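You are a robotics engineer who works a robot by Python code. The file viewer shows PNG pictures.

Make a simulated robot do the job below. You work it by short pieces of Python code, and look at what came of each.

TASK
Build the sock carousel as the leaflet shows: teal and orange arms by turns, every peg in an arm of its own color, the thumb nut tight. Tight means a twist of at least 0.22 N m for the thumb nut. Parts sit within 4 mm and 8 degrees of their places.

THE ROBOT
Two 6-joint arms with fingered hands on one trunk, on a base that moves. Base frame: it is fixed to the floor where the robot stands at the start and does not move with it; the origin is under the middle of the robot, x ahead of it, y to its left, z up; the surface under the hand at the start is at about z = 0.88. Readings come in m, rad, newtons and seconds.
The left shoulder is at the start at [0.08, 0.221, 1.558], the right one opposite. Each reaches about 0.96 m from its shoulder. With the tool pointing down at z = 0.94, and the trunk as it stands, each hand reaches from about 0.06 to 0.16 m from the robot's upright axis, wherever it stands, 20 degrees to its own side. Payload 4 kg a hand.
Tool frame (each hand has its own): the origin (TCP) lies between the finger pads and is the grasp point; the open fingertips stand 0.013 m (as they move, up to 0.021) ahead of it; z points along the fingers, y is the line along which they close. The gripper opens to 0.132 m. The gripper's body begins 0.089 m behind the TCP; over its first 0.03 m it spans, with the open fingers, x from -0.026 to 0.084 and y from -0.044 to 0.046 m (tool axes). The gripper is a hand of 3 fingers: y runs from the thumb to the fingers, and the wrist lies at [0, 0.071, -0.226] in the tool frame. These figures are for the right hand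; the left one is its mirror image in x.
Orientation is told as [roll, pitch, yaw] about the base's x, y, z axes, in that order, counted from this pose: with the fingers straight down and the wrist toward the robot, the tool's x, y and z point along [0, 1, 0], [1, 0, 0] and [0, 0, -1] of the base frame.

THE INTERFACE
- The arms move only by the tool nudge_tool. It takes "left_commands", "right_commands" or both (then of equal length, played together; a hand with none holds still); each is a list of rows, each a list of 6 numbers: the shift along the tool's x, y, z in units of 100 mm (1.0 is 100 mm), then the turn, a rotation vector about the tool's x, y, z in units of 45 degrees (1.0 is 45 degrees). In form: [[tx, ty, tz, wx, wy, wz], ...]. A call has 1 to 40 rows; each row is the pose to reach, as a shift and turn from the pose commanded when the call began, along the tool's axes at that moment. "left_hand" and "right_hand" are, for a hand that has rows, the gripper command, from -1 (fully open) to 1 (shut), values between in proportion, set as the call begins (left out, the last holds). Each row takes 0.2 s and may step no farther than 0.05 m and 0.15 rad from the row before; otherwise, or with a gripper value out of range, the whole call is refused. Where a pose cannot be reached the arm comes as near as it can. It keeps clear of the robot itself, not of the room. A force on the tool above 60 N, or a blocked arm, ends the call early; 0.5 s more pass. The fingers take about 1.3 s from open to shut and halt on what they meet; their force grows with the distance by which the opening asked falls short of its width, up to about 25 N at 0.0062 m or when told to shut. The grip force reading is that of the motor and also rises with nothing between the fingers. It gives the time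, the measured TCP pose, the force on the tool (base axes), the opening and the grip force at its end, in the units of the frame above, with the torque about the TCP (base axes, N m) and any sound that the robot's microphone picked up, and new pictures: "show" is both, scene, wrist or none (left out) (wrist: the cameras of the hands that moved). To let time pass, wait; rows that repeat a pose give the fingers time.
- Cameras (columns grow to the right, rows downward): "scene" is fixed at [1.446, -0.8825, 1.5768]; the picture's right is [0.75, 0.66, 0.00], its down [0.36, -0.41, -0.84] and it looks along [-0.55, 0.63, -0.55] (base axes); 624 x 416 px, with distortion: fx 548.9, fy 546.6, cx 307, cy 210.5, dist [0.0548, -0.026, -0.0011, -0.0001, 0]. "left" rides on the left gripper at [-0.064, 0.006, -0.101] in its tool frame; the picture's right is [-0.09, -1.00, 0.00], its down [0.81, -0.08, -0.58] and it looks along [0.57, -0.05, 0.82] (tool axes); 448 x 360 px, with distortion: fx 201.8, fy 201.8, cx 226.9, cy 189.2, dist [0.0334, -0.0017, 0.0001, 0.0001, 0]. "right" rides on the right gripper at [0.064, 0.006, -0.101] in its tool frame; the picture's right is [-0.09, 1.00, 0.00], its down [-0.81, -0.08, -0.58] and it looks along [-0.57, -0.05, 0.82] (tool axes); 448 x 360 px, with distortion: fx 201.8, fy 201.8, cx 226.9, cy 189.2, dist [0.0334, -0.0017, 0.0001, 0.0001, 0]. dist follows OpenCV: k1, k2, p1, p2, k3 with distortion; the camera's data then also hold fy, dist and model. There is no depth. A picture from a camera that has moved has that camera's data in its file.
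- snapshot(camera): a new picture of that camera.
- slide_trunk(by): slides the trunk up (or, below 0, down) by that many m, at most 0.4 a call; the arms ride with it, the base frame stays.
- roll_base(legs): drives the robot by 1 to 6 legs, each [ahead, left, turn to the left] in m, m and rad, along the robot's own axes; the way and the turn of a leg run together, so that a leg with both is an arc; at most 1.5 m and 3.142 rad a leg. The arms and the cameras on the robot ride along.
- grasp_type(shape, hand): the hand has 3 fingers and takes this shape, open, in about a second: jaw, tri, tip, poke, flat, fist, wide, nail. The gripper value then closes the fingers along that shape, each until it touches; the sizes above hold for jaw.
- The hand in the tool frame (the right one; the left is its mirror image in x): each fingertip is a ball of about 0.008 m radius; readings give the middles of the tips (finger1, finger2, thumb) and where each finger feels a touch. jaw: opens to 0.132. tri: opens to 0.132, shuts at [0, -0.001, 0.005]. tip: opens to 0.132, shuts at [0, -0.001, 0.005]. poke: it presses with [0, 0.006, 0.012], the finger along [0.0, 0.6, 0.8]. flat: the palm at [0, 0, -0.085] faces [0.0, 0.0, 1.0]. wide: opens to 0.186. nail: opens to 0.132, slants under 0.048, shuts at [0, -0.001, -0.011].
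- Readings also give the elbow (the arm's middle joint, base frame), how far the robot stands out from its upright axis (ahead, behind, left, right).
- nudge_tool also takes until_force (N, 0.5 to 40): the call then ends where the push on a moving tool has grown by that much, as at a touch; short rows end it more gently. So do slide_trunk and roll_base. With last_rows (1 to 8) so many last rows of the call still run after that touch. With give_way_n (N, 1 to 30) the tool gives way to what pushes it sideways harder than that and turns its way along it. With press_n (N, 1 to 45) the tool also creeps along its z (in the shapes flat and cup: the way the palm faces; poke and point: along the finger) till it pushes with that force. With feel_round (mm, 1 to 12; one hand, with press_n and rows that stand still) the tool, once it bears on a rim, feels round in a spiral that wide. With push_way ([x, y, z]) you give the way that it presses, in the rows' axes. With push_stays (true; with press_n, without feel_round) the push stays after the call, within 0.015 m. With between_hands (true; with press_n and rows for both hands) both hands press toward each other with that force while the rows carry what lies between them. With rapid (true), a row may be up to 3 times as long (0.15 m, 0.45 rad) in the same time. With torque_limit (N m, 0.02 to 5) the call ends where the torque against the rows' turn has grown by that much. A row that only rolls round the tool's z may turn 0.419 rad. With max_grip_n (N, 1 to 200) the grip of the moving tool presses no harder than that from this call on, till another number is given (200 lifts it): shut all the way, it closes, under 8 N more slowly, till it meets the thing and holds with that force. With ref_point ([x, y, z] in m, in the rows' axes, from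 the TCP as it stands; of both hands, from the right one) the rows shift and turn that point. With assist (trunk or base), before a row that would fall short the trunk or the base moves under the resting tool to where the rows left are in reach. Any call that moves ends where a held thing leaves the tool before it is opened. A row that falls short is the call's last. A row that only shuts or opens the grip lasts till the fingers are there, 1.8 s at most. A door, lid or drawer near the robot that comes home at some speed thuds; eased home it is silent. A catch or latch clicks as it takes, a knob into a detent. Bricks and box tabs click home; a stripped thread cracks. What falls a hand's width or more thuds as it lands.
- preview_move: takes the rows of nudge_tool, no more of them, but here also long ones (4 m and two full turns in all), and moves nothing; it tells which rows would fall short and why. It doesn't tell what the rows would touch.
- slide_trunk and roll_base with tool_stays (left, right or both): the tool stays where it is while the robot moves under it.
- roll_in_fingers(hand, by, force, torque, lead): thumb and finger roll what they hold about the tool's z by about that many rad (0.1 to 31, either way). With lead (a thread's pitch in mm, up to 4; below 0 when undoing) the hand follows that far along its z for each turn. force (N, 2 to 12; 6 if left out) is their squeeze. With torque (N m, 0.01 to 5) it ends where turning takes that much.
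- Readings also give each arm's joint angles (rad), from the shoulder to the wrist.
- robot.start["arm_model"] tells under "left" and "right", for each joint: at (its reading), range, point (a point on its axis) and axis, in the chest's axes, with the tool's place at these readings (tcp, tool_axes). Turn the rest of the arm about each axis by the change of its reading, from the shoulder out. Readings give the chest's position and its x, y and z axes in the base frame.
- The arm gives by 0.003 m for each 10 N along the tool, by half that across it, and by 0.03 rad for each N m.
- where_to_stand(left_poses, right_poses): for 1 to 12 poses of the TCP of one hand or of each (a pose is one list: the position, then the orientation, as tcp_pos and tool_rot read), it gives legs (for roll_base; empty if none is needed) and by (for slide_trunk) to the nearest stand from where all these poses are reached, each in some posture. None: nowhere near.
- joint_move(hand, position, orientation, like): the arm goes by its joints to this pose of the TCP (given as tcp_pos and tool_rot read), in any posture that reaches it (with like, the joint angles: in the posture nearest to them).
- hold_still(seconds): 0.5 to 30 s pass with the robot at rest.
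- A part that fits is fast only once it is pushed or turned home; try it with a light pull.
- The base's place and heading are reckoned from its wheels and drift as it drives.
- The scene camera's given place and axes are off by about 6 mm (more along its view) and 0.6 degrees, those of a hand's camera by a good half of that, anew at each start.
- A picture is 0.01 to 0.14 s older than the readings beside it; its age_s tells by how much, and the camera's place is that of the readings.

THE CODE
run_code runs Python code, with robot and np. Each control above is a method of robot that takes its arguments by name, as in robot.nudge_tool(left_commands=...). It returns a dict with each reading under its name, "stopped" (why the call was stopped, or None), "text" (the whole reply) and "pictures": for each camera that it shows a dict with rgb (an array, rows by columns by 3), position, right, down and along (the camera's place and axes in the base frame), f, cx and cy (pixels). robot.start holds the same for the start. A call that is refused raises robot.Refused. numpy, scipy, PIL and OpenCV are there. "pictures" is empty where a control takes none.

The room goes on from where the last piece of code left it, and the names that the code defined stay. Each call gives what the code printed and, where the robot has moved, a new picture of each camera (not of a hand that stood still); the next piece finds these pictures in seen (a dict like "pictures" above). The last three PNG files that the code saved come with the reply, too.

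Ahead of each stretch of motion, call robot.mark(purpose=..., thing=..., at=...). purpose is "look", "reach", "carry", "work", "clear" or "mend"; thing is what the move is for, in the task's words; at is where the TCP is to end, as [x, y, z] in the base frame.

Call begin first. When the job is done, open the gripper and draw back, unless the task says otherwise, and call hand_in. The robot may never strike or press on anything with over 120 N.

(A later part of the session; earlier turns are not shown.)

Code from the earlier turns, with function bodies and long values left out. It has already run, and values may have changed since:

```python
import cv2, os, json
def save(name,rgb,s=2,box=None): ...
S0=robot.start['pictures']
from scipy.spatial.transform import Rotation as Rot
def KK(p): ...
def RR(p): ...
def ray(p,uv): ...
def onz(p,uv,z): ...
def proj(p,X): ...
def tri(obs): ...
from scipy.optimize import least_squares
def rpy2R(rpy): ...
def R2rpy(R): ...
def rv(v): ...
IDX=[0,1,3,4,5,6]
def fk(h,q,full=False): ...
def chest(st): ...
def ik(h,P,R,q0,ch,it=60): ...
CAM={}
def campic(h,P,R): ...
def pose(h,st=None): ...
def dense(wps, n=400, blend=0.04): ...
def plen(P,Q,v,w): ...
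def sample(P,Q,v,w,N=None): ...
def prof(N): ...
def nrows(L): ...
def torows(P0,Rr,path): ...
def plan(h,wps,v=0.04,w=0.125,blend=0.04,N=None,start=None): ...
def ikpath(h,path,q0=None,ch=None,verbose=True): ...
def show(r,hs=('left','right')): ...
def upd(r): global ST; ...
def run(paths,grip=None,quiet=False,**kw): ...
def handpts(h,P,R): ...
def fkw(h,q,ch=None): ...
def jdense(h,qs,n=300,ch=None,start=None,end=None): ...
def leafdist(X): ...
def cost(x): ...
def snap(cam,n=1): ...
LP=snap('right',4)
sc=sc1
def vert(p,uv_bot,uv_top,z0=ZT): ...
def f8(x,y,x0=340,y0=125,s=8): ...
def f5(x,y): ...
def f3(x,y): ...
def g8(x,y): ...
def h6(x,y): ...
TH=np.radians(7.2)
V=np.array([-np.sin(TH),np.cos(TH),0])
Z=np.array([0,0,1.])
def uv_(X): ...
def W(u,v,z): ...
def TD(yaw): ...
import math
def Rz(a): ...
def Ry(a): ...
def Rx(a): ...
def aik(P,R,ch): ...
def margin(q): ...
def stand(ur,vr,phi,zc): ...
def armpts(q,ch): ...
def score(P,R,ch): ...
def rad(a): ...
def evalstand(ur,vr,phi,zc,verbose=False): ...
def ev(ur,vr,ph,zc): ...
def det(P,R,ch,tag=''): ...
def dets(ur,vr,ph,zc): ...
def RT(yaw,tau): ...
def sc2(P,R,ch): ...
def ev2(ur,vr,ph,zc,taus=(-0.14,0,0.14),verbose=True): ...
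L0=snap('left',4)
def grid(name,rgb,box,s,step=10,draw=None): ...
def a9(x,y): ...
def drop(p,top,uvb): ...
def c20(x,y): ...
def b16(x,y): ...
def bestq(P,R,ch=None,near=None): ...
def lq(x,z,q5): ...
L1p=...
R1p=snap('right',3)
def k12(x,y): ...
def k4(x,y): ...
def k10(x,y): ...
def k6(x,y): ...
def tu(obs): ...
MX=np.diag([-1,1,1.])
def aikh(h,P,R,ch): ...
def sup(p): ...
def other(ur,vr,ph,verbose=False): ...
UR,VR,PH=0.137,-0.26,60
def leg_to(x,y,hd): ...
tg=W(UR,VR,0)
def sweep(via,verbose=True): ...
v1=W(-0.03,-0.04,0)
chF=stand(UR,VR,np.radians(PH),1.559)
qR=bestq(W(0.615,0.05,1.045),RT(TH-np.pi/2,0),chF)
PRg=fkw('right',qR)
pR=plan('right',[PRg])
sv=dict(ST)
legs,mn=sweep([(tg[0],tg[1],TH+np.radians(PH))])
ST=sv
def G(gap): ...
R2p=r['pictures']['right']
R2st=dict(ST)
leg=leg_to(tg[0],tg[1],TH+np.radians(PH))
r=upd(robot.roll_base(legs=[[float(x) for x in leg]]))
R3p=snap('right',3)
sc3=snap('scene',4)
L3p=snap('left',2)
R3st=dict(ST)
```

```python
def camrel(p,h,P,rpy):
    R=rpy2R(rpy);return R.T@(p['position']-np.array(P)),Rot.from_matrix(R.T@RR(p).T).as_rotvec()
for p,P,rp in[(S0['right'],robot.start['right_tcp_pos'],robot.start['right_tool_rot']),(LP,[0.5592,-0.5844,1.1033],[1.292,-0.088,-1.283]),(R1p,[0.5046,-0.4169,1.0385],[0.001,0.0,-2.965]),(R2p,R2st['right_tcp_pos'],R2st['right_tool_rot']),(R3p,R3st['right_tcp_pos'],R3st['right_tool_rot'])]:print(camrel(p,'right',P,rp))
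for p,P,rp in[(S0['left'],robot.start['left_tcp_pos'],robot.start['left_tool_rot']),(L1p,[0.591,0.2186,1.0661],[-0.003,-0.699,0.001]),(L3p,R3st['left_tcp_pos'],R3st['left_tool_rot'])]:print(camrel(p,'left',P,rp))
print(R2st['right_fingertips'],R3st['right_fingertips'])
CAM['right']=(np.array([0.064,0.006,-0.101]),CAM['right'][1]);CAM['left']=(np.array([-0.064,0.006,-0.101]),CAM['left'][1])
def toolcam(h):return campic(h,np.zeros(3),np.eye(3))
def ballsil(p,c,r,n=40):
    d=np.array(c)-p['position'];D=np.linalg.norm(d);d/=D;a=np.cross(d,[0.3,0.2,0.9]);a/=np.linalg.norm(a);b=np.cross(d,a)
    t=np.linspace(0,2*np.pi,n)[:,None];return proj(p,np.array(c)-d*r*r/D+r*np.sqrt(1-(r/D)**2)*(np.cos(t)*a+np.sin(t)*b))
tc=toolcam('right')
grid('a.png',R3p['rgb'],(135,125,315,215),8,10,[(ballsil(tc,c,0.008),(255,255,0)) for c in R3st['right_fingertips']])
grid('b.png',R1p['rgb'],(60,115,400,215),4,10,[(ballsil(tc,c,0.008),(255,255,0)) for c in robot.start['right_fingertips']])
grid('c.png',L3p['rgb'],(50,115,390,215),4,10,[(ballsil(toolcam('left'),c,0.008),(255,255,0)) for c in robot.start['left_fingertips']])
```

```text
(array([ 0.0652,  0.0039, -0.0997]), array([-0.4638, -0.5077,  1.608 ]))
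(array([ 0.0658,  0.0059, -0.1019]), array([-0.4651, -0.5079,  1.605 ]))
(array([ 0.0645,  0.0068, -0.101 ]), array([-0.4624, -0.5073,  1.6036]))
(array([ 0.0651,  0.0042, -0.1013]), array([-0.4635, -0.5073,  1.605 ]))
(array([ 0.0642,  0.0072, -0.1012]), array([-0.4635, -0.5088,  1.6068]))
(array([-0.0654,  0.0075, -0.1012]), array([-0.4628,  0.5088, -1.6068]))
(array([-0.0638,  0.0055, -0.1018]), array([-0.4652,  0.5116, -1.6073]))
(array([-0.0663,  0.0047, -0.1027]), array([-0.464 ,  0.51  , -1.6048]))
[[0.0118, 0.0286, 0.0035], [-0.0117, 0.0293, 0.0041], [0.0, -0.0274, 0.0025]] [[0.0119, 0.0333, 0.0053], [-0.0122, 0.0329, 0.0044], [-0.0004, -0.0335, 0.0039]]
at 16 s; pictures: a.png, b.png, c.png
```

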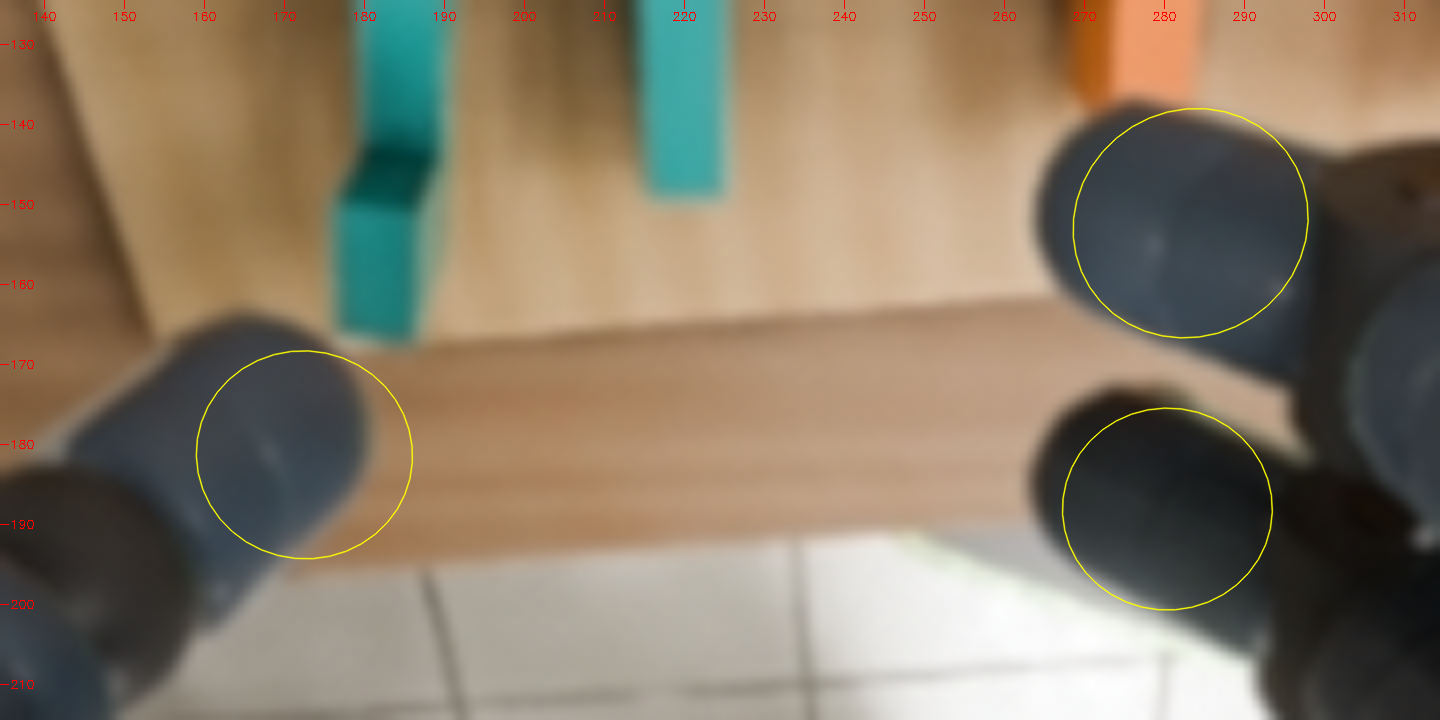

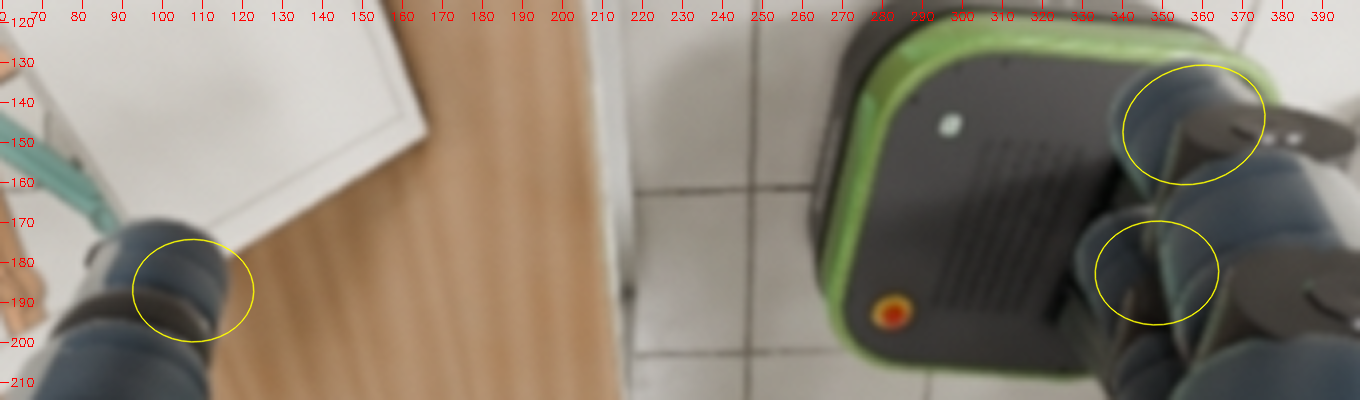

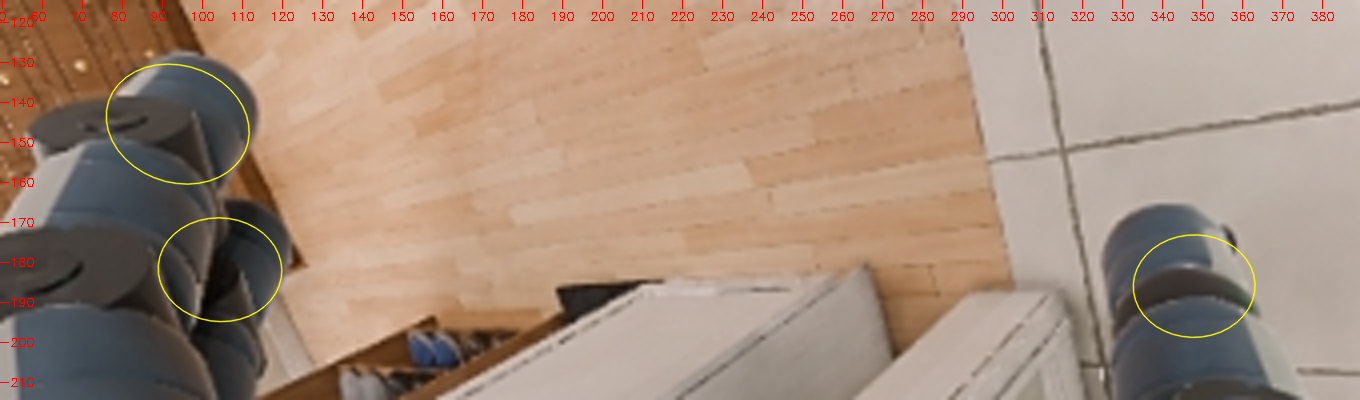

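```python
from scipy.ndimage import map_coordinates, gaussian_filter
NOM={}
for h,ps in(('right',[(S0['right'],robot.start['right_tool_rot']),(LP,[1.292,-0.088,-1.283]),(R1p,[0.001,0.0,-2.965]),(R2p,R2st['right_tool_rot']),(R3p,R3st['right_tool_rot'])]),):
    rr_=Rot.from_matrix([rpy2R(rp).T@RR(p).T for p,rp in ps]+[MX@rpy2R(rp).T@RR(p).T@MX for p,rp in[(S0['left'],robot.start['left_tool_rot']),(L1p,[-0.003,-0.699,0.001]),(L3p,R3st['left_tool_rot'])]]).mean().as_matrix()
NOM['right']=(np.array([0.0645,0.0058,-0.1012]),rr_);NOM['left']=(MX@NOM['right'][0],MX@rr_@MX);print(rr_)
def ppose(h,p):
    t,C=NOM[h];R=RR(p).T@C.T;return np.array(p['position'])-R@t,R
def lin(rgb):return (rgb.astype(np.float32)/255)
def edge_search(img,pts,nrm,half=3.0,sign=None):
    s=np.arange(-half-1,half+1.01,0.25);X=pts[:,None,:]+s[None,:,None]*nrm[:,None,:]
    pr=np.stack([map_coordinates(img[...,c],[X[...,1],X[...,0]],order=1,mode='nearest') for c in range(img.shape[2])],-1)
    d=pr[:,4:]-pr[:,:-4];g=np.linalg.norm(d,axis=-1) if sign is None else np.maximum(0,sign*d[...,0]);s2=s[2:-2]
    g=gaussian_filter(g,(0,1.5));k=np.clip(g[:,2:-2].argmax(1)+2,1,len(s2)-2);i=np.arange(len(pts))
    a,b,c=g[i,k-1],g[i,k],g[i,k+1];off=s2[k]+0.25*np.clip(0.5*(a-c)/(a-2*b+c-1e-9),-1,1)
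    return off,b
def mkcam(h,x):
    t,C=NOM[h];return (t+np.array(x[:3]),C@rv(x[3:6]))
def tcam(h,cam):
    d=dict(S0[h]);d.update(position=cam[0],right=cam[1][:,0],down=cam[1][:,1],along=cam[1][:,2]);return d
def arcpts(p,c,r,a0,a1,n=12):
    S=ballsil(p,c,r,181);m=S[:-1].mean(0);ang=np.degrees(np.arctan2(-(S[:,1]-m[1]),S[:,0]-m[0]))%360
    idx=[np.argmin(np.abs((ang-a+180)%360-180)) for a in np.linspace(a0,a1,n)];P=S[idx];N=P-m;return P,N/np.linalg.norm(N,axis=1)[:,None]
def tipsat(gap):y=gap/2+0.008;return [[0.012,y,0.0047],[-0.012,y,0.0047],[0,-y-0.0008,0.0042]]
TIPOBS={'right':[(R3p,tipsat(0.0499),[(120,250),(110,250),(-40,110)]),(R1p,tipsat(0.1317),[(130,200),(120,200),(0,120)]),(S0['right'],tipsat(0.1317),[(90,200),(100,200),(0,120)]),(LP,tipsat(0.1317),[(90,200),(100,200),(0,120)])],
 'left':[(L3p,[np.array(c)@MX for c in tipsat(0.132)],[(-20,90),(-20,80),(60,180)]),(L1p,[np.array(c)@MX for c in tipsat(0.132)],[(-20,90),(-20,80),(60,180)])]}
TIPE={}
for h,x0 in(('right',[-0.0015,0.003,0,0,0,0,0.008]),('left',[0.003,-0.002,0,0,0,0,0.008])):
    x=np.array(x0,float)
    for it in range(4):
        E=[];tc=tcam(h,mkcam(h,x))
        for p,tips,arcs in TIPOBS[h]:
            for c,(a0,a1) in zip(tips,arcs):
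                P,N=arcpts(tc,c,x[6],a0,a1);off,g=edge_search(lin(p['rgb']),P,N,4 if it<2 else 2);E+=[(np.array(c),pp+o*n) for pp,n,o,gg in zip(P,N,off,g) if gg>0.05]
        Cs=np.array([e[0] for e in E]);Un=cv2.undistortPoints(np.array([[e[1]] for e in E]),KK(S0[h]),S0[h]['dist'])[:,0];Dn=np.c_[Un,np.ones(len(Un))];Dn/=np.linalg.norm(Dn,axis=1)[:,None]
        def tres(x,Cs=Cs,Dn=Dn,h=h):
            t,C=mkcam(h,x);d=Dn@C.T;w=Cs-t;return (np.linalg.norm(np.cross(w,d),axis=1)-x[6])/0.0003
        s=least_squares(lambda x:np.r_[tres(x)*0.4,x[:3]/0.0035,x[3:6]/0.006],x,loss='soft_l1');x=s.x
    TIPE[h]=(Cs,Dn);print(h,x,len(E),np.median(np.abs(tres(x)))*0.3,'mm');CAM[h]=mkcam(h,x);globals()['XC_'+h]=x
tc=toolcam('right')
grid('a.png',R3p['rgb'],(135,125,315,215),8,10,[(ballsil(tc,c,XC_right[6]),(255,255,0)) for c in tipsat(0.0499)])
grid('b.png',LP['rgb'],(60,115,400,215),4,10,[(ballsil(tc,c,XC_right[6]),(255,255,0)) for c in tipsat(0.1317)])
grid('c.png',L3p['rgb'],(50,115,390,215),4,10,[(ballsil(toolcam('left'),np.array(c)@MX,XC_left[6]),(255,255,0)) for c in tipsat(0.132)])
```

```text
[[-0.0927 -0.814  -0.5734]
 [ 0.9957 -0.0759 -0.0532]
 [-0.0002 -0.5759  0.8175]]
right [-0.0018  0.0015  0.0009 -0.0074  0.0102 -0.0044  0.008 ] 144 0.17046611807878306 mm
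left [ 0.0004 -0.0019 -0.0056 -0.0039 -0.0033  0.0081  0.0083] 72 0.14549903829756683 mm
at 16 s; pictures: a.png, b.png, c.png
```

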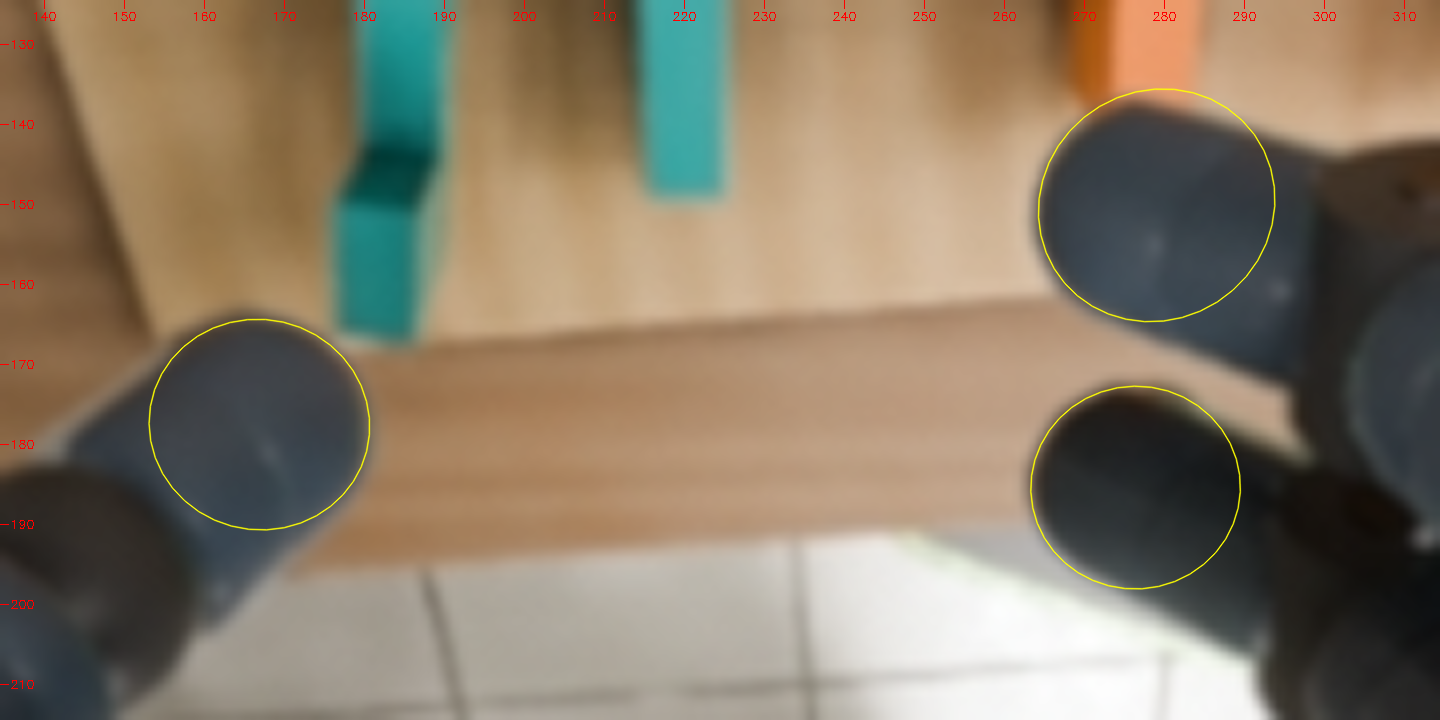

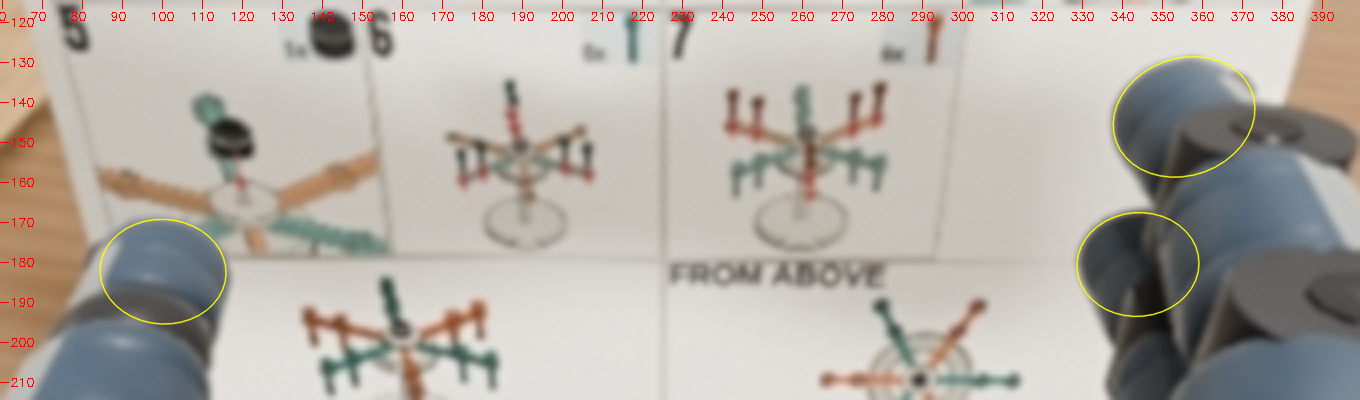

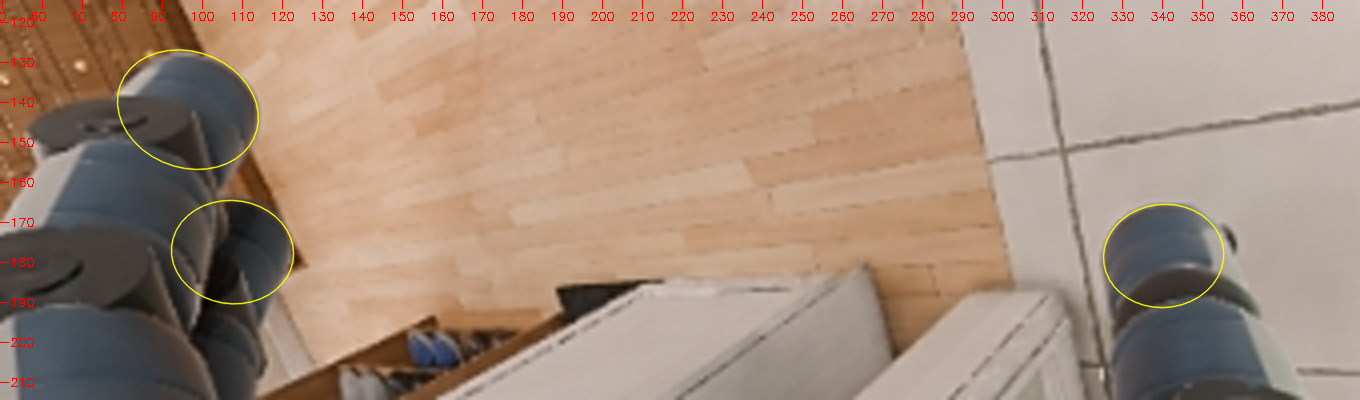

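```python
def seg(a,b,n):
    a,b=np.array(a,float),np.array(b,float);t=((np.arange(n)+.5)/n*0.84+0.08)[:,None];d=(b-a)/np.linalg.norm(b-a);return a+t*(b-a),np.tile(d,(n,1))
def circ(c,r,n,a0=0,a1=2*np.pi):
    t=a0+(np.arange(n)+.5)/n*(a1-a0);return np.array(c)+r*np.c_[np.cos(t),np.sin(t),0*t],np.c_[-np.sin(t),np.cos(t),0*t]
def box(x0,x1,y0,y1,z0,z1):return np.array([[x,y,z] for x in(x0,x1) for y in(y0,y1) for z in(z0,z1)])
def cyl(c,r,z0,z1,n=24):return np.r_[circ([c[0],c[1],z0],r,n)[0],circ([c[0],c[1],z1],r,n)[0]]
def ringp(cx,ri,ro,z0,z1,n=20):
    t=np.linspace(0,2*np.pi,n+1);return [np.array([[cx+r*np.cos(a),r*np.sin(a),z] for r in(ri,ro) for a in t[i:i+2] for z in(z0,z1)]) for i in range(n)]
AD=np.array([0.0105,0.0105,0.019,0.030,0.0745,0.124,0.0115,0.0064])
def arm_edges(d):
    w,h,tl,td,x1,x2,ro,ri=d;E=[]
    for s in(1,-1):
        y=s*w/2
        E+=[seg([0,y,0],[x1-ro,y,0],12),seg([tl,y,-h],[x1-ro,y,-h],8),seg([0,y,-td],[tl,y,-td],4),seg([0,y,0],[0,y,-td],5),seg([tl,y,-h],[tl,y,-td],3)]
        for z in(0,-h):E+=[seg([x1+ro,y,z],[x2-ro,y,z],5)]
    E+=[seg([0,-w/2,0],[0,w/2,0],5),seg([0,-w/2,-td],[0,w/2,-td],5),seg([tl,-w/2,-td],[tl,w/2,-td],3)]
    for z in(0,-h):E+=[circ([x1,0,z],ro,8,0.65,np.pi-0.65),circ([x1,0,z],ro,8,np.pi+0.65,2*np.pi-0.65),circ([x2,0,z],ro,22,-np.pi+0.65,np.pi-0.65),circ([x1,0,z],ri,14),circ([x2,0,z],ri,14)]
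    return np.concatenate([e[0] for e in E]),np.concatenate([e[1] for e in E])
def arm_pieces(d):
    w,h,tl,td,x1,x2,ro,ri=d
    return [box(0,tl,-w/2,w/2,-td,0),box(0,x1-ri-.001,-w/2,w/2,-h,0),box(x1+ri+.001,x2-ri-.001,-w/2,w/2,-h,0)]+ringp(x1,ri,ro,-h,0)+ringp(x2,ri,ro,-h,0)
def fproj(p,X):
    c=(np.atleast_2d(X)-p['position'])@np.array([p['right'],p['down'],p['along']]).T
    z=np.maximum(c[:,2],1e-3);x=c[:,0]/z;y=c[:,1]/z;r2=np.minimum(x*x+y*y,9);k1,k2,p1,p2,k3=p['dist'];f=1+k1*r2+k2*r2*r2
    return np.c_[p['f']*(x*f+2*p1*x*y+p2*(r2+2*x*x))+p['cx'],p['fy']*(y*f+p1*(r2+2*y*y)+2*p2*x*y)+p['cy']]
def rmask(p,pieces,SS=4):
    H,Wd=p['rgb'].shape[:2];M=np.zeros((H*SS,Wd*SS),np.uint8)
    for v in pieces:
        if ((v-p['position'])@p['along']).min()<0.01:continue
        q=np.clip((fproj(p,v)+.5)*SS-.5,-5000,5000);cv2.fillConvexPoly(M,cv2.convexHull(np.round(q*16).astype(np.int32)),1,cv2.LINE_8,4)
    return M
def mat(M,uv,SS=4):
    q=np.round((uv+.5)*SS-.5).astype(int);ok=(q[:,0]>=0)&(q[:,1]>=0)&(q[:,0]<M.shape[1])&(q[:,1]<M.shape[0]);o=np.zeros(len(q),bool);o[ok]=M[q[ok,1],q[ok,0]]>0;return o
def chroma(rgb,col):
    f=rgb.astype(np.float32);R,Gc,B=f[...,0],f[...,1],f[...,2]
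    if col=='t':return np.clip((Gc-R)/(Gc+R+20)/0.22,-0.6,1.3)
    if col=='o':return np.clip(((R-Gc)/(R+Gc+20)-0.10)/0.14,-0.6,1.3)
    if col=='k':return 1-f.mean(-1)/110
    if col=='w':return np.clip(1-(R-B)/(R+B+20)/0.2,-0.6,1.3)
def xf(T,X):return X@T[1].T+T[0]
def observe(p,T,X,Tn,pieces,col,half=2.5,occ=None,inner=1.8):
    Xw=xf(T,X);uv=fproj(p,Xw);t=fproj(p,Xw+Tn@T[1].T*1e-4)-uv;tl=np.linalg.norm(t,axis=1);t/=tl[:,None]+1e-12;n=np.c_[-t[:,1],t[:,0]]
    M=rmask(p,[xf(T,v) for v in pieces]);a=mat(M,uv+0.7*n);b=mat(M,uv-0.7*n);n[a]*=-1
    H,Wd=p['rgb'].shape[:2];ok=(a!=b)&~mat(M,uv+2.5*n)&(uv[:,0]>3)&(uv[:,1]>3)&(uv[:,0]<Wd-4)&(uv[:,1]<H-4)&(((Xw-p['position'])@p['along'])>0.02)
    if occ is not None:ok&=~mat(occ,uv)&~mat(occ,uv+3*n)&~mat(occ,uv-2*n)
    i=np.where(ok)[0]
    if len(i)==0:return i,np.zeros((0,2)),np.zeros((0,2))
    C=chroma(p['rgb'],col);off,g=edge_search(C[...,None],uv[i],n[i],half,-1)
    e=uv[i]+off[:,None]*n[i];o2,g2=edge_search(lin(p['rgb']),e,n[i],1.25);e=e+np.clip(o2,-0.9,0.9)[:,None]*n[i]
    sm=lambda q:map_coordinates(C,[q[:,1],q[:,0]],order=1,mode='nearest');ci,co=sm(e-inner*n[i]),sm(e+2*n[i])
    good=(ci>0.55)&(ci-co>0.4)&(np.abs(off)<half-0.2)
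    return i[good],e[good],n[i][good]
def fix(h,p,cam=None,D=None):
    P,R=ppose(h,p);t,C=cam or CAM[h];d=dict(p);Cw=R@C;pos=P+R@t
    if D is not None:pos=D[1]@pos+D[0];Cw=D[1]@Cw
    d.update(position=pos,right=Cw[:,0],down=Cw[:,1],along=Cw[:,2]);return d
def fixs(p,x):
    d=dict(p);Cw=RR(p).T@rv(x[3:6]);d.update(position=np.array(p['position'])+x[:3],right=Cw[:,0],down=Cw[:,1],along=Cw[:,2]);return d
def g3(x,y):return f8(x,y,0,0,3)
pr3=fix('right',R3p)
for k,px in dict(flipout=(562,50),flipin=(557,256),a4=(658,206),a3=(850,183),a2=(1065,158),a1=(1300,125)).items():print(k,uv_(onz(pr3,g3(*px),0.9275)))
pr2=fix('right',R2p)
for k,px in dict(a0=(140,491),a1=(167,609),a1o=(35,586),a2o=(72,684),a3o=(101,762),a4o=(116,817)).items():print(k,uv_(onz(pr2,g3(*px),0.9275)))
pl1=fix('left',L1p);pl0=fix('left',L0)
for k,px in dict(fi=(938,245),fo=(776,204),a4=(923,70),a4o=(745,76)).items():print(k,uv_(onz(pl1,k4(*px),0.9275)))
print(uv_(onz(pl0,f3(527,368),0.9275)),uv_(onz(pl0,f3(281,367),0.9275)))
```

```text
flipout [0.6889 0.0701 0.9275]
flipin [0.6408 0.0816 0.9275]
a4 [0.6517 0.0481 0.9275]
a3 [ 0.6526 -0.01    0.9275]
a2 [ 0.6528 -0.0722  0.9275]
a1 [ 0.6538 -0.1355  0.9275]
a0 [ 0.65   -0.2034  0.9275]
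a1 [ 0.6494 -0.1409  0.9275]
a1o [ 0.6987 -0.1392  0.9275]
a2o [ 0.6979 -0.0764  0.9275]
a3o [ 0.6971 -0.0135  0.9275]
a4o [0.699  0.041  0.9275]
fi [0.6403 0.0838 0.9275]
fo [0.688  0.0733 0.9275]
a4 [0.65   0.0507 0.9275]
a4o [0.6996 0.0461 0.9275]
[0.6504 0.1138 0.9275] [0.6982 0.112  0.9275]
at 16 s; pictures: none, as the robot has not moved
```

```python
def armT(x,y,yaw,z,flip=False,h=0.0105):
    return (np.array([x,y,z-h]),Rz(yaw)@Rx(np.pi)) if flip else (np.array([x,y,z]),Rz(yaw))
def ainit(uin,vin,dyaw=0):
    yaw=TH+dyaw;p=W(uin,vin,0)-0.0745*rad(yaw);return [p[0],p[1],yaw]
# objects: 0-3, 4 after, 5 flipped, 6 = arm5 before
OB=np.array([ainit(0.652,-0.204),ainit(0.652,-0.141),ainit(0.652,-0.077),ainit(0.652,-0.013),ainit(0.6515,0.049,-0.085),ainit(0.641,0.082,-0.22),ainit(0.652,0.113)])
OCOL='tooottt'
VIEWS=[('s',sc,0,[0,1,2,3,6]),('s',sc3,0,[0,1,2,3,4,5]),('left',L0,1,[6]),('left',L1p,1,[4,5]),('right',LP,1,[0]),('right',R1p,1,[0,1]),('right',R2p,1,[0,1,2,3]),('right',R3p,0,[1,2,3,4,5])]
def unpack(x):
    return dict(cr=x[0:6],cl=x[6:12],cs=x[12:18],D=x[18:22],z=x[22],d=x[23:31],rt=x[31:35],ob=x[35:56].reshape(7,3))
def vcam(k,p,pre,q):
    if k=='s':return fixs(p,q['cs'])
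    c0=np.array([0.65,0,0]);Rd=Rz(q['D'][2]);D=(c0-Rd@c0+[q['D'][0],q['D'][1],q['D'][3]],Rd) if pre else None
    return fix(k,p,mkcam(k,q['cr'] if k=='right' else q['cl']),D)
def fingerocc(h,gap,p):
    P,R=ppose(h,p);s=1 if h=='right' else -1;pcs=[]
    yk=0.055+0.02*gap/0.132
    for x,sg in((0.012,1),(-0.012,1),(0,-1)):
        pts=[(x*s,sg*(gap/2+0.008),0.005,0.0095),(x*s,sg*(gap/2+0.008+0.014*(1-gap/0.132)+0.002),-0.016,0.0125),(x*s*1.2,sg*yk,-0.045,0.016),(x*s*1.2,sg*0.04,-0.085,0.016)]
        for a,b in zip(pts[:-1],pts[1:]):pcs.append(np.r_[SPH*a[3]+a[:3],SPH*b[3]+b[:3]])
    return rmask(toolcam(h),pcs)
SPH=np.random.RandomState(0).randn(120,3);SPH/=np.linalg.norm(SPH,axis=1)[:,None]
OCC={id(L0):fingerocc('left',0.132,L0),id(L1p):fingerocc('left',0.132,L1p),id(LP):fingerocc('right',0.132,LP),id(R1p):fingerocc('right',0.132,R1p),id(R2p):fingerocc('right',0.044,R2p),id(R3p):fingerocc('right',0.05,R3p)}
def tipres(h,xc,rf,rt):
    Cs,Dn=TIPE[h];t,C=mkcam(h,xc);return (np.linalg.norm(np.cross(Cs-t,Dn@C.T),axis=1)-np.where(np.abs(Cs[:,0])<0.005,rt,rf))/0.0003
x=np.r_[XC_right[:6],XC_left[:6],np.zeros(6),0.002,0,0,0,0.9275,AD,0.008,0.008,0.008,0.008,OB.ravel()]
for it in range(5):
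    q=unpack(x);X,Tn=arm_edges(q['d']);pcs=arm_pieces(q['d']);OBS=[]
    for vi,(k,p,pre,obs) in enumerate(VIEWS):
        c=vcam(k,p,pre,q)
        for j in obs:
            i,e,n=observe(c,armT(*q['ob'][j],q['z'],j==5,q['d'][1]),X,Tn,pcs,OCOL[j],half=(4 if it<2 else 2) if k!='s' else 2,occ=OCC.get(id(p)),inner=1.8 if k!='s' else 1.2);OBS.append((vi,j,i,e,n))
    def bres(x):
        q=unpack(x);X,_=arm_edges(q['d']);cs=[vcam(k,p,pre,q) for k,p,pre,_ in VIEWS]
        r=[((fproj(cs[vi],xf(armT(*q['ob'][j],q['z'],j==5,q['d'][1]),X[i]))-e)*n).sum(1)/0.5 for vi,j,i,e,n in OBS if len(i)]
        pri=np.r_[q['cr'][:3]/0.0035,q['cr'][3:]/0.005,q['cl'][:3]/0.0035,q['cl'][3:]/0.005,q['cs'][:3]/0.007,q['cs'][3:]/0.008,q['D']/[0.01,0.01,0.01,0.001],(q['d']-AD)/0.002,(q['rt']-0.008)/0.0004]
        return np.r_[np.concatenate(r),tipres('right',q['cr'],*q['rt'][:2])*0.6,tipres('left',q['cl'],*q['rt'][2:])*0.6,np.tile(pri,3)]
    s=least_squares(bres,x,loss='soft_l1',x_scale=0.001,max_nfev=15);x=s.x
q=unpack(x);XBA=x
for k in q:print(k,q[k])
print([(vi,j,len(i)) for vi,j,i,e,n in OBS],np.median(np.abs(s.fun)))
def ov(name,vi,bx,s_):
    k,p,pre,obs=VIEWS[vi];c=vcam(k,p,pre,q);X,_=arm_edges(q['d']);dr=[]
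    for j in obs:
        M=rmask(c,[xf(armT(*q['ob'][j],q['z'],j==5,q['d'][1]),v) for v in arm_pieces(q['d'])]);dr+=mcont(M)
    grid(name,p['rgb'],bx,s_,20,dr)
def mcont(M,col=(255,255,0)):return [((np.r_[c[:,0],c[:1,0]]+.5)/4-.5,col) for c in cv2.findContours(M,cv2.RETR_LIST,cv2.CHAIN_APPROX_SIMPLE)[0] if len(c)>3]
ov('a.png',7,(160,0,448,180),5);ov('b.png',6,(0,120,170,290),6);ov('c.png',3,(220,0,420,110),6)
```

```text
cr [-0.0021  0.0039  0.001  -0.0041 -0.0012  0.0052]
cl [ 0.0006 -0.0014 -0.0061 -0.0016 -0.0018  0.0047]
cs [-0.0007 -0.0071  0.0129 -0.0081  0.004  -0.0036]
D [-0.0035 -0.0026 -0.0109  0.    ]
z 0.9228319843034621
d [0.012  0.01   0.0184 0.0301 0.0812 0.1314 0.0125 0.007 ]
rt [0.0073 0.009  0.0078 0.0084]
ob [[ 0.5893 -0.13    0.1097]
 [ 0.5824 -0.0691  0.1314]
 [ 0.5749 -0.0049  0.1207]
 [ 0.5675  0.0593  0.1052]
 [ 0.5592  0.1261  0.0257]
 [ 0.5452  0.1703 -0.1098]
 [ 0.5513  0.1861  0.1118]]
[(0, 0, 88), (0, 1, 52), (0, 2, 49), (0, 3, 58), (0, 6, 78), (1, 0, 88), (1, 1, 59), (1, 2, 55), (1, 3, 53), (1, 4, 53), (1, 5, 56), (2, 6, 85), (3, 4, 84), (3, 5, 102), (4, 0, 50), (5, 0, 55), (5, 1, 33), (6, 0, 65), (6, 1, 31), (6, 2, 15), (6, 3, 6), (7, 1, 42), (7, 2, 38), (7, 3, 38), (7, 4, 127), (7, 5, 102)] 0.5438680428981109
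at 16 s; pictures: a.png, b.png, c.png
```

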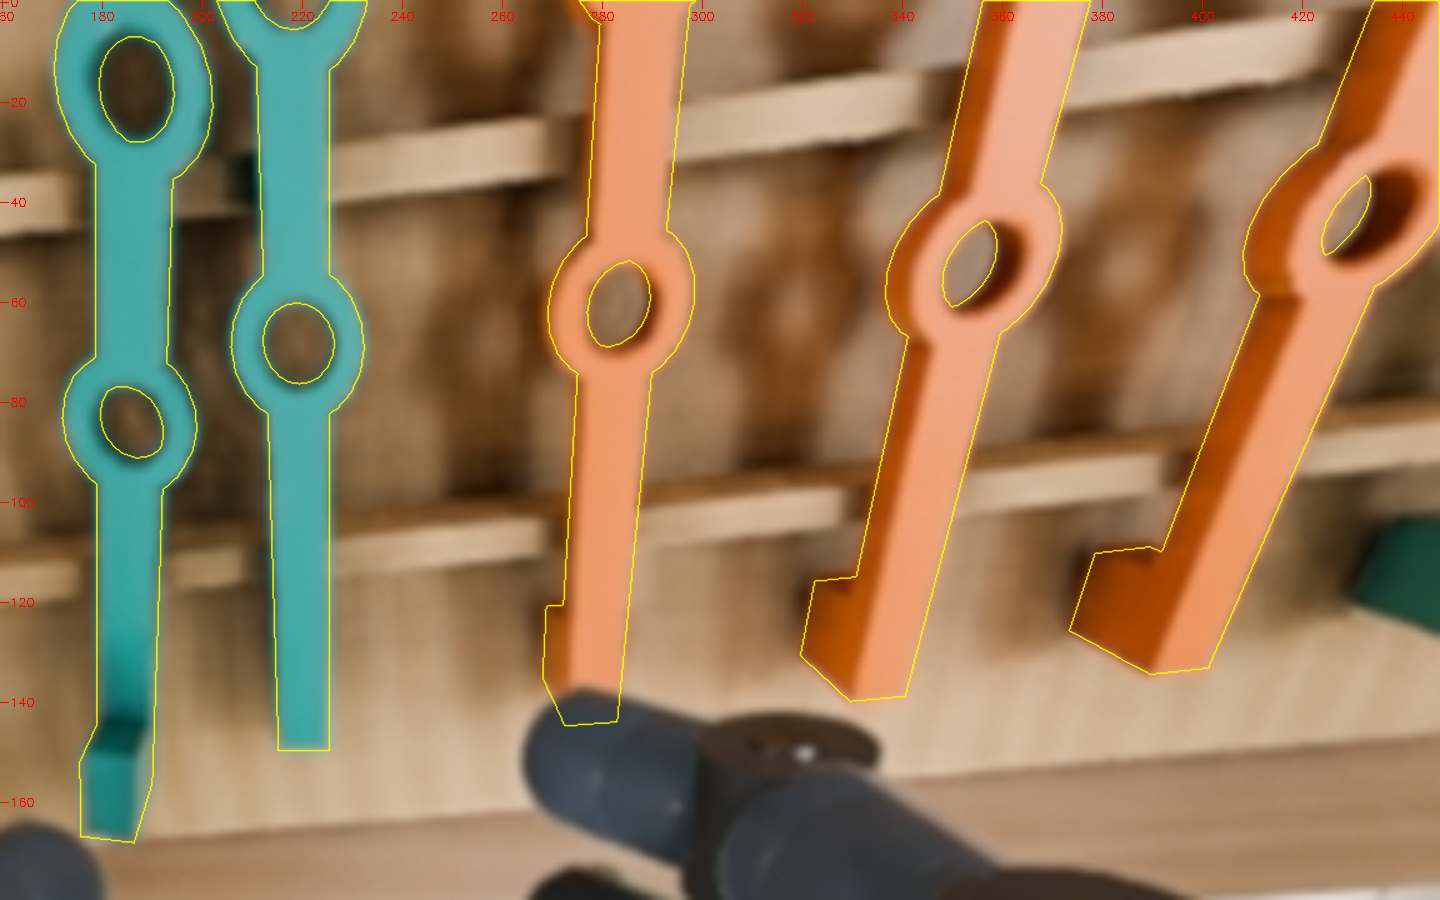

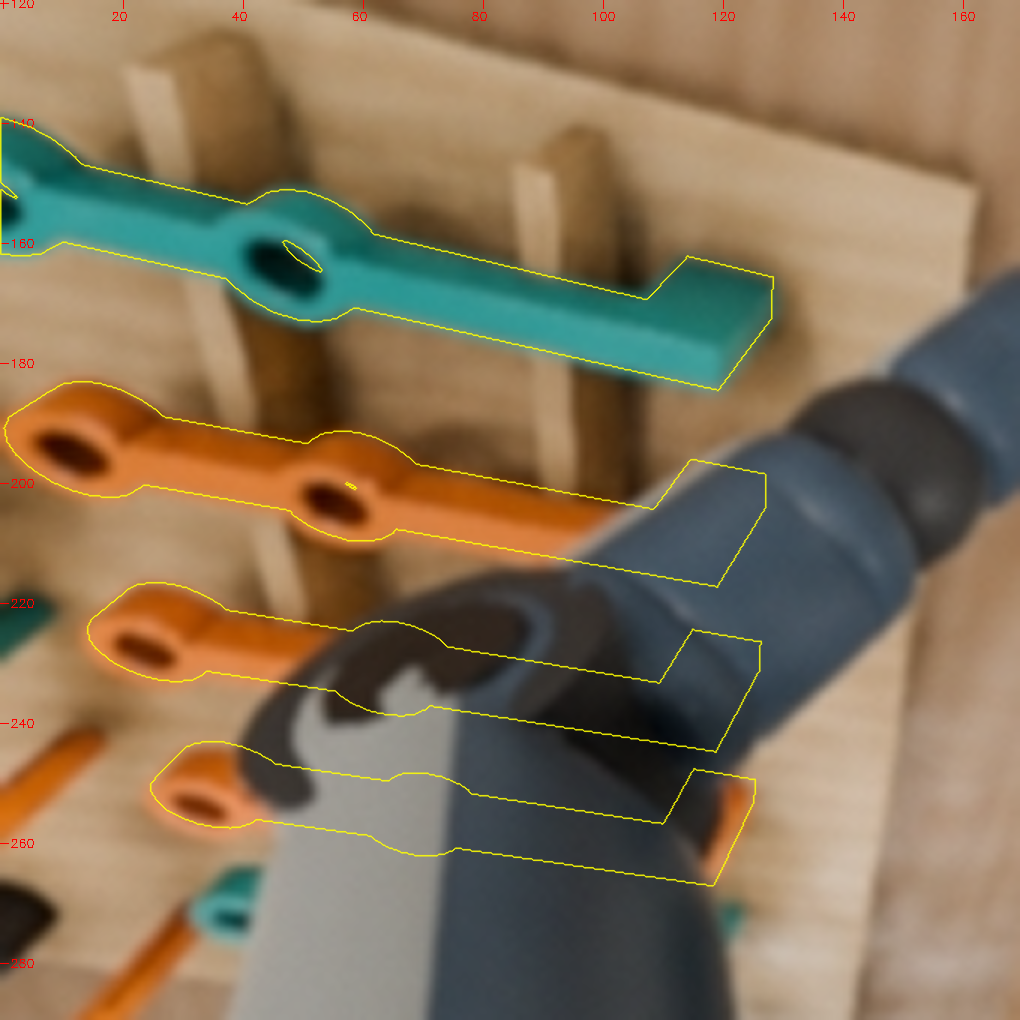

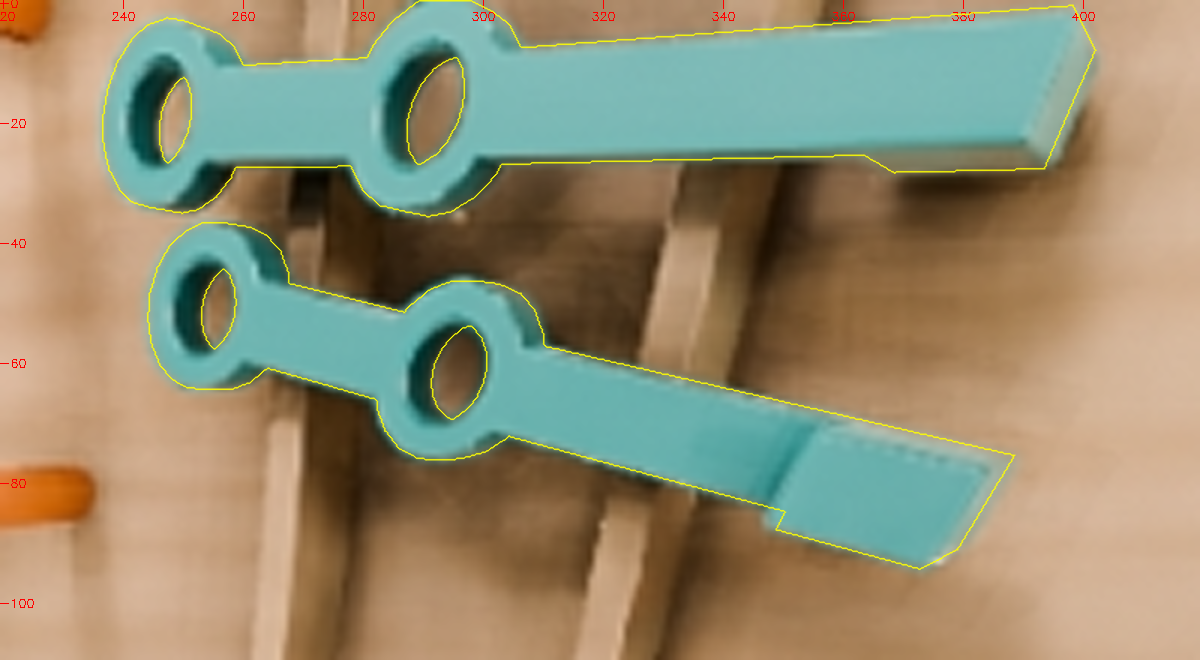

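```python
AD=np.array([0.0119,0.010,0.0186,0.030,0.0812,0.1314,0.0125,0.007])
CAM['right']=mkcam('right',q['cr']);CAM['left']=mkcam('left',q['cl']);XS=q['cs'].copy();ZA=q['z'];OB=q['ob'].copy();QB=q
c0=np.array([0.65,0,0]);Rd=Rz(q['D'][2]);DPRE=(c0-Rd@c0+[q['D'][0],q['D'][1],q['D'][3]],Rd)
pr3=fix('right',R3p);scf=fixs(sc3,XS)
def a5(x,y):return f8(x,y,160,0,5)
T4=armT(*OB[4],ZA);loc=lambda T,X:T[1].T@(np.array(X)-T[0])
print('rail in arm4 frame',[loc(T4,onz(pr3,a5(*p),ZA-0.01)).round(4) for p in[(345,528),(345,557),(520,513),(520,541),(345,160),(345,200)]])
print('rail for arm2',[loc(armT(*OB[2],ZA),onz(pr3,a5(*p),ZA-0.01)).round(4) for p in[(820,488),(820,515),(980,472),(980,500)]])
tc=toolcam('right')
def onx(p,uv,x):o,d=ray(p,uv);return o+d*(x-o[0])/d[0]
print('f1 dist joint',onx(tc,g3(955,452),0.021),'mid joint',onx(tc,g3(1142,568),0.024),'thumb mid',onx(tc,g3(205,690),0.012))
print('f1 open',onx(tc,g3(1132,440),0.021),onx(tc,g3(1203,570),0.024))
print('tray z',tri([(fixs(sc,XS),(225,195)),(fix('right',S0['right'],D=DPRE),(155.3,79)),(fix('right',R2p,D=DPRE),f8(975,187,0,120,6))]))
print([uv_(armT(*o,ZA)[0])[:2].tolist()+[round(float(o[2]-TH),3)] for o in OB])
print('pose by picture',ppose('right',R3p)[0],R2rpy(ppose('right',R3p)[1]),'reading',ST['right_tcp_pos'],ST['right_tool_rot'])
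```

```text
rail in arm4 frame [array([ 0.0471, -0.0095, -0.01  ]), array([ 0.0411, -0.0096, -0.01  ]), array([ 0.0501, -0.0471, -0.01  ]), array([ 0.0445, -0.0478, -0.01  ]), array([ 0.1086, -0.0089, -0.01  ]), array([ 0.103 , -0.0089, -0.01  ])]
rail for arm2 [array([ 0.0443,  0.0174, -0.01  ]), array([ 0.0388,  0.0163, -0.01  ]), array([ 0.0439, -0.0151, -0.01  ]), array([ 0.0383, -0.0167, -0.01  ])]
f1 dist joint [ 0.021   0.0458 -0.0178] mid joint [ 0.024   0.0504 -0.0519] thumb mid [ 0.012  -0.0544 -0.0465]
f1 open [ 0.021   0.0693 -0.0193] [ 0.024   0.0552 -0.0529]
tray z (array([ 0.5534, -0.1731,  0.882 ]), [array([-0.6, -0.6]), array([ 1.5, -3.4]), array([ 0.4, -1.1])])
[[0.5683, -0.2028, -0.016], [0.5691, -0.1415, 0.006], [0.5697, -0.0769, -0.005], [0.5704, -0.0123, -0.021], [0.5706, 0.0551, -0.1], [0.5622, 0.1006, -0.235], [0.5703, 0.1156, -0.014]]
pose by picture [0.5969 0.1244 1.0446] [-0.0048 -0.0071 -1.4419] reading [0.597, 0.1258, 1.0446] [-0.005, -0.007, -1.441]
at 16 s; pictures: none, as the robot has not moved
```

```python
TRUE={'right':ppose('right',R3p),'left':ppose('left',L3p)};PIC={'right':R3p,'left':L3p};LOG=[]
def pose(h,st=None):
    if st is None and TRUE.get(h) is not None:return TRUE[h][0].copy(),TRUE[h][1].copy()
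    st=st or ST;return np.array(st[h+'_tcp_pos'],float),rpy2R(st[h+'_tool_rot'])
def after(r,hs):
    upd(r)
    for h in hs:
        p=r['pictures'].get(h) or robot.snapshot(camera=h)['pictures'][h]
        PIC[h]=p;TRUE[h]=ppose(h,p)
    return r
def run(paths,grip=None,quiet=False,**kw):
    a={}
    for h,p in paths.items():a[h+'_commands']=[[float(v) for v in row] for row in torows(*pose(h),p)]
    for h,g in (grip or {}).items():a[h+'_hand']=g
    r=after(robot.nudge_tool(**a,**kw),list(paths));LOG.append({k:v for k,v in r.items() if k!='pictures'})
    if not quiet:
        print('t',r['clock'],'stopped:',r['stopped'])
        for h in paths:
            P,R=pose(h);Pt,Rt=paths[h][-1]
            print(' ',h,P,'err mm',((P-Pt)*1000).round(1),'rot',Rot.from_matrix(R@Rt.T).as_rotvec().round(3),'F',r[h+'_ft_force'],'M',r[h+'_moment'],'gap',r[h+'_finger_gap'],'gf',r[h+'_gripper_force'],'q',np.array(r[h+'_joint angles'])[IDX].round(2),'zc',r['chest position'][2])
        ex={k:v for k,v in r.items() if k not in robot.start and k!='pictures'}
        if ex:print(' ',ex)
    return r
def look(h,n=3):
    p=snap(h,n);PIC[h]=p;TRUE[h]=ppose(h,p);return fix(h,p)
def fitarm(cams,T0,col,free='xyY',occs=None,flip=False,its=3,half0=4,prior=None):
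    X,Tn=arm_edges(AD);pcs=arm_pieces(AD);ix=['xyzRPY'.index(c) for c in free];v=np.zeros(len(ix))
    def TT(v):
        d=np.zeros(6);d[ix]=v;c=T0[0]+T0[1]@[0.04,0,0];Rn=T0[1]@rv(d[3:]);return c+T0[1]@d[:3]-Rn@[0.04,0,0],Rn
    sg=np.array(prior or [0.01,0.01,0.01,0.1,0.1,0.1])[ix]
    for it in range(its):
        O=[observe(c,TT(v),X,Tn,pcs,col,half=half0 if it==0 else 2.2,occ=None if occs is None else occs[k]) for k,c in enumerate(cams)]
        f=lambda v:np.r_[np.concatenate([((fproj(c,xf(TT(v),X[i]))-e)*n).sum(1)/0.4 for c,(i,e,n) in zip(cams,O) if len(i)]),v/sg]
        s=least_squares(f,v,loss='soft_l1',x_scale=0.001);v=s.x
    print('fitarm',dict(zip(free,(v*1000).round(1).tolist())),'n',[len(o[0]) for o in O],'res %.2f'%(np.median(np.abs(s.fun))*0.4))
    return TT(v)
def drawarm(c,T):return mcont(rmask(c,[xf(T,v) for v in arm_pieces(AD)]))
def grasp_arm(T,xg,depth,s=-1):
    yaw=math.atan2(T[1][1,0],T[1][0,0]);return T[0]+T[1]@[xg,0,0]+Z*(0.0045-depth),TD(yaw+s*np.pi/2)
Pg,Rg=grasp_arm(T4,0.0255,0.0035)
robot.mark(purpose='reach',thing='teal arm',at=list(Pg))
r=run({'right':plan('right',[(Pg+Z*0.03,Rg)],v=0.025)},grip={'right':G(0.018)})
c=look('right');print(ST['right_finger_gap'],ST['right_fingertips'])
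oc=fingerocc('right',0.018,PIC['right'])
T4b=fitarm([c],T4,'t','xyzY',[oc]);T4c=fitarm([c,pr3],T4,'t','xyzY',[oc,OCC[id(R3p)]])
grid('a.png',c['rgb'],(100,0,400,260),4,20,drawarm(c,T4)+[(ballsil(toolcam('right'),t,0.008),(255,0,255)) for t in ST['right_fingertips']])
```

```text
t 17.6 stopped: None
  right [0.5852 0.1278 0.9532] err mm [ 0.5  1.  -0.7] rot [-0.005  0.001 -0.001] F [0.0, 0.3, 0.4] M [0.02, -0.01, -0.02] gap 0.0165 gf 0.0 q [ 0.15 -0.06  1.74  0.4  -1.1   2.5 ] zc 1.5586
  {"right joints allow a turn about the tool's z of": [0.349, -1.571]}
0.0165 [[0.0125, 0.0167, 0.0053], [-0.0123, 0.0167, 0.0064], [-0.0002, -0.0184, 0.0041]]
fitarm {'x': 0.1, 'y': 1.7, 'z': -0.3, 'Y': -1.2} n [81] res 0.24
fitarm {'x': -0.1, 'y': 0.8, 'z': -0.5, 'Y': -5.7} n [60, 132] res 0.77
at 18 s; pictures: scene, right, a.png
```

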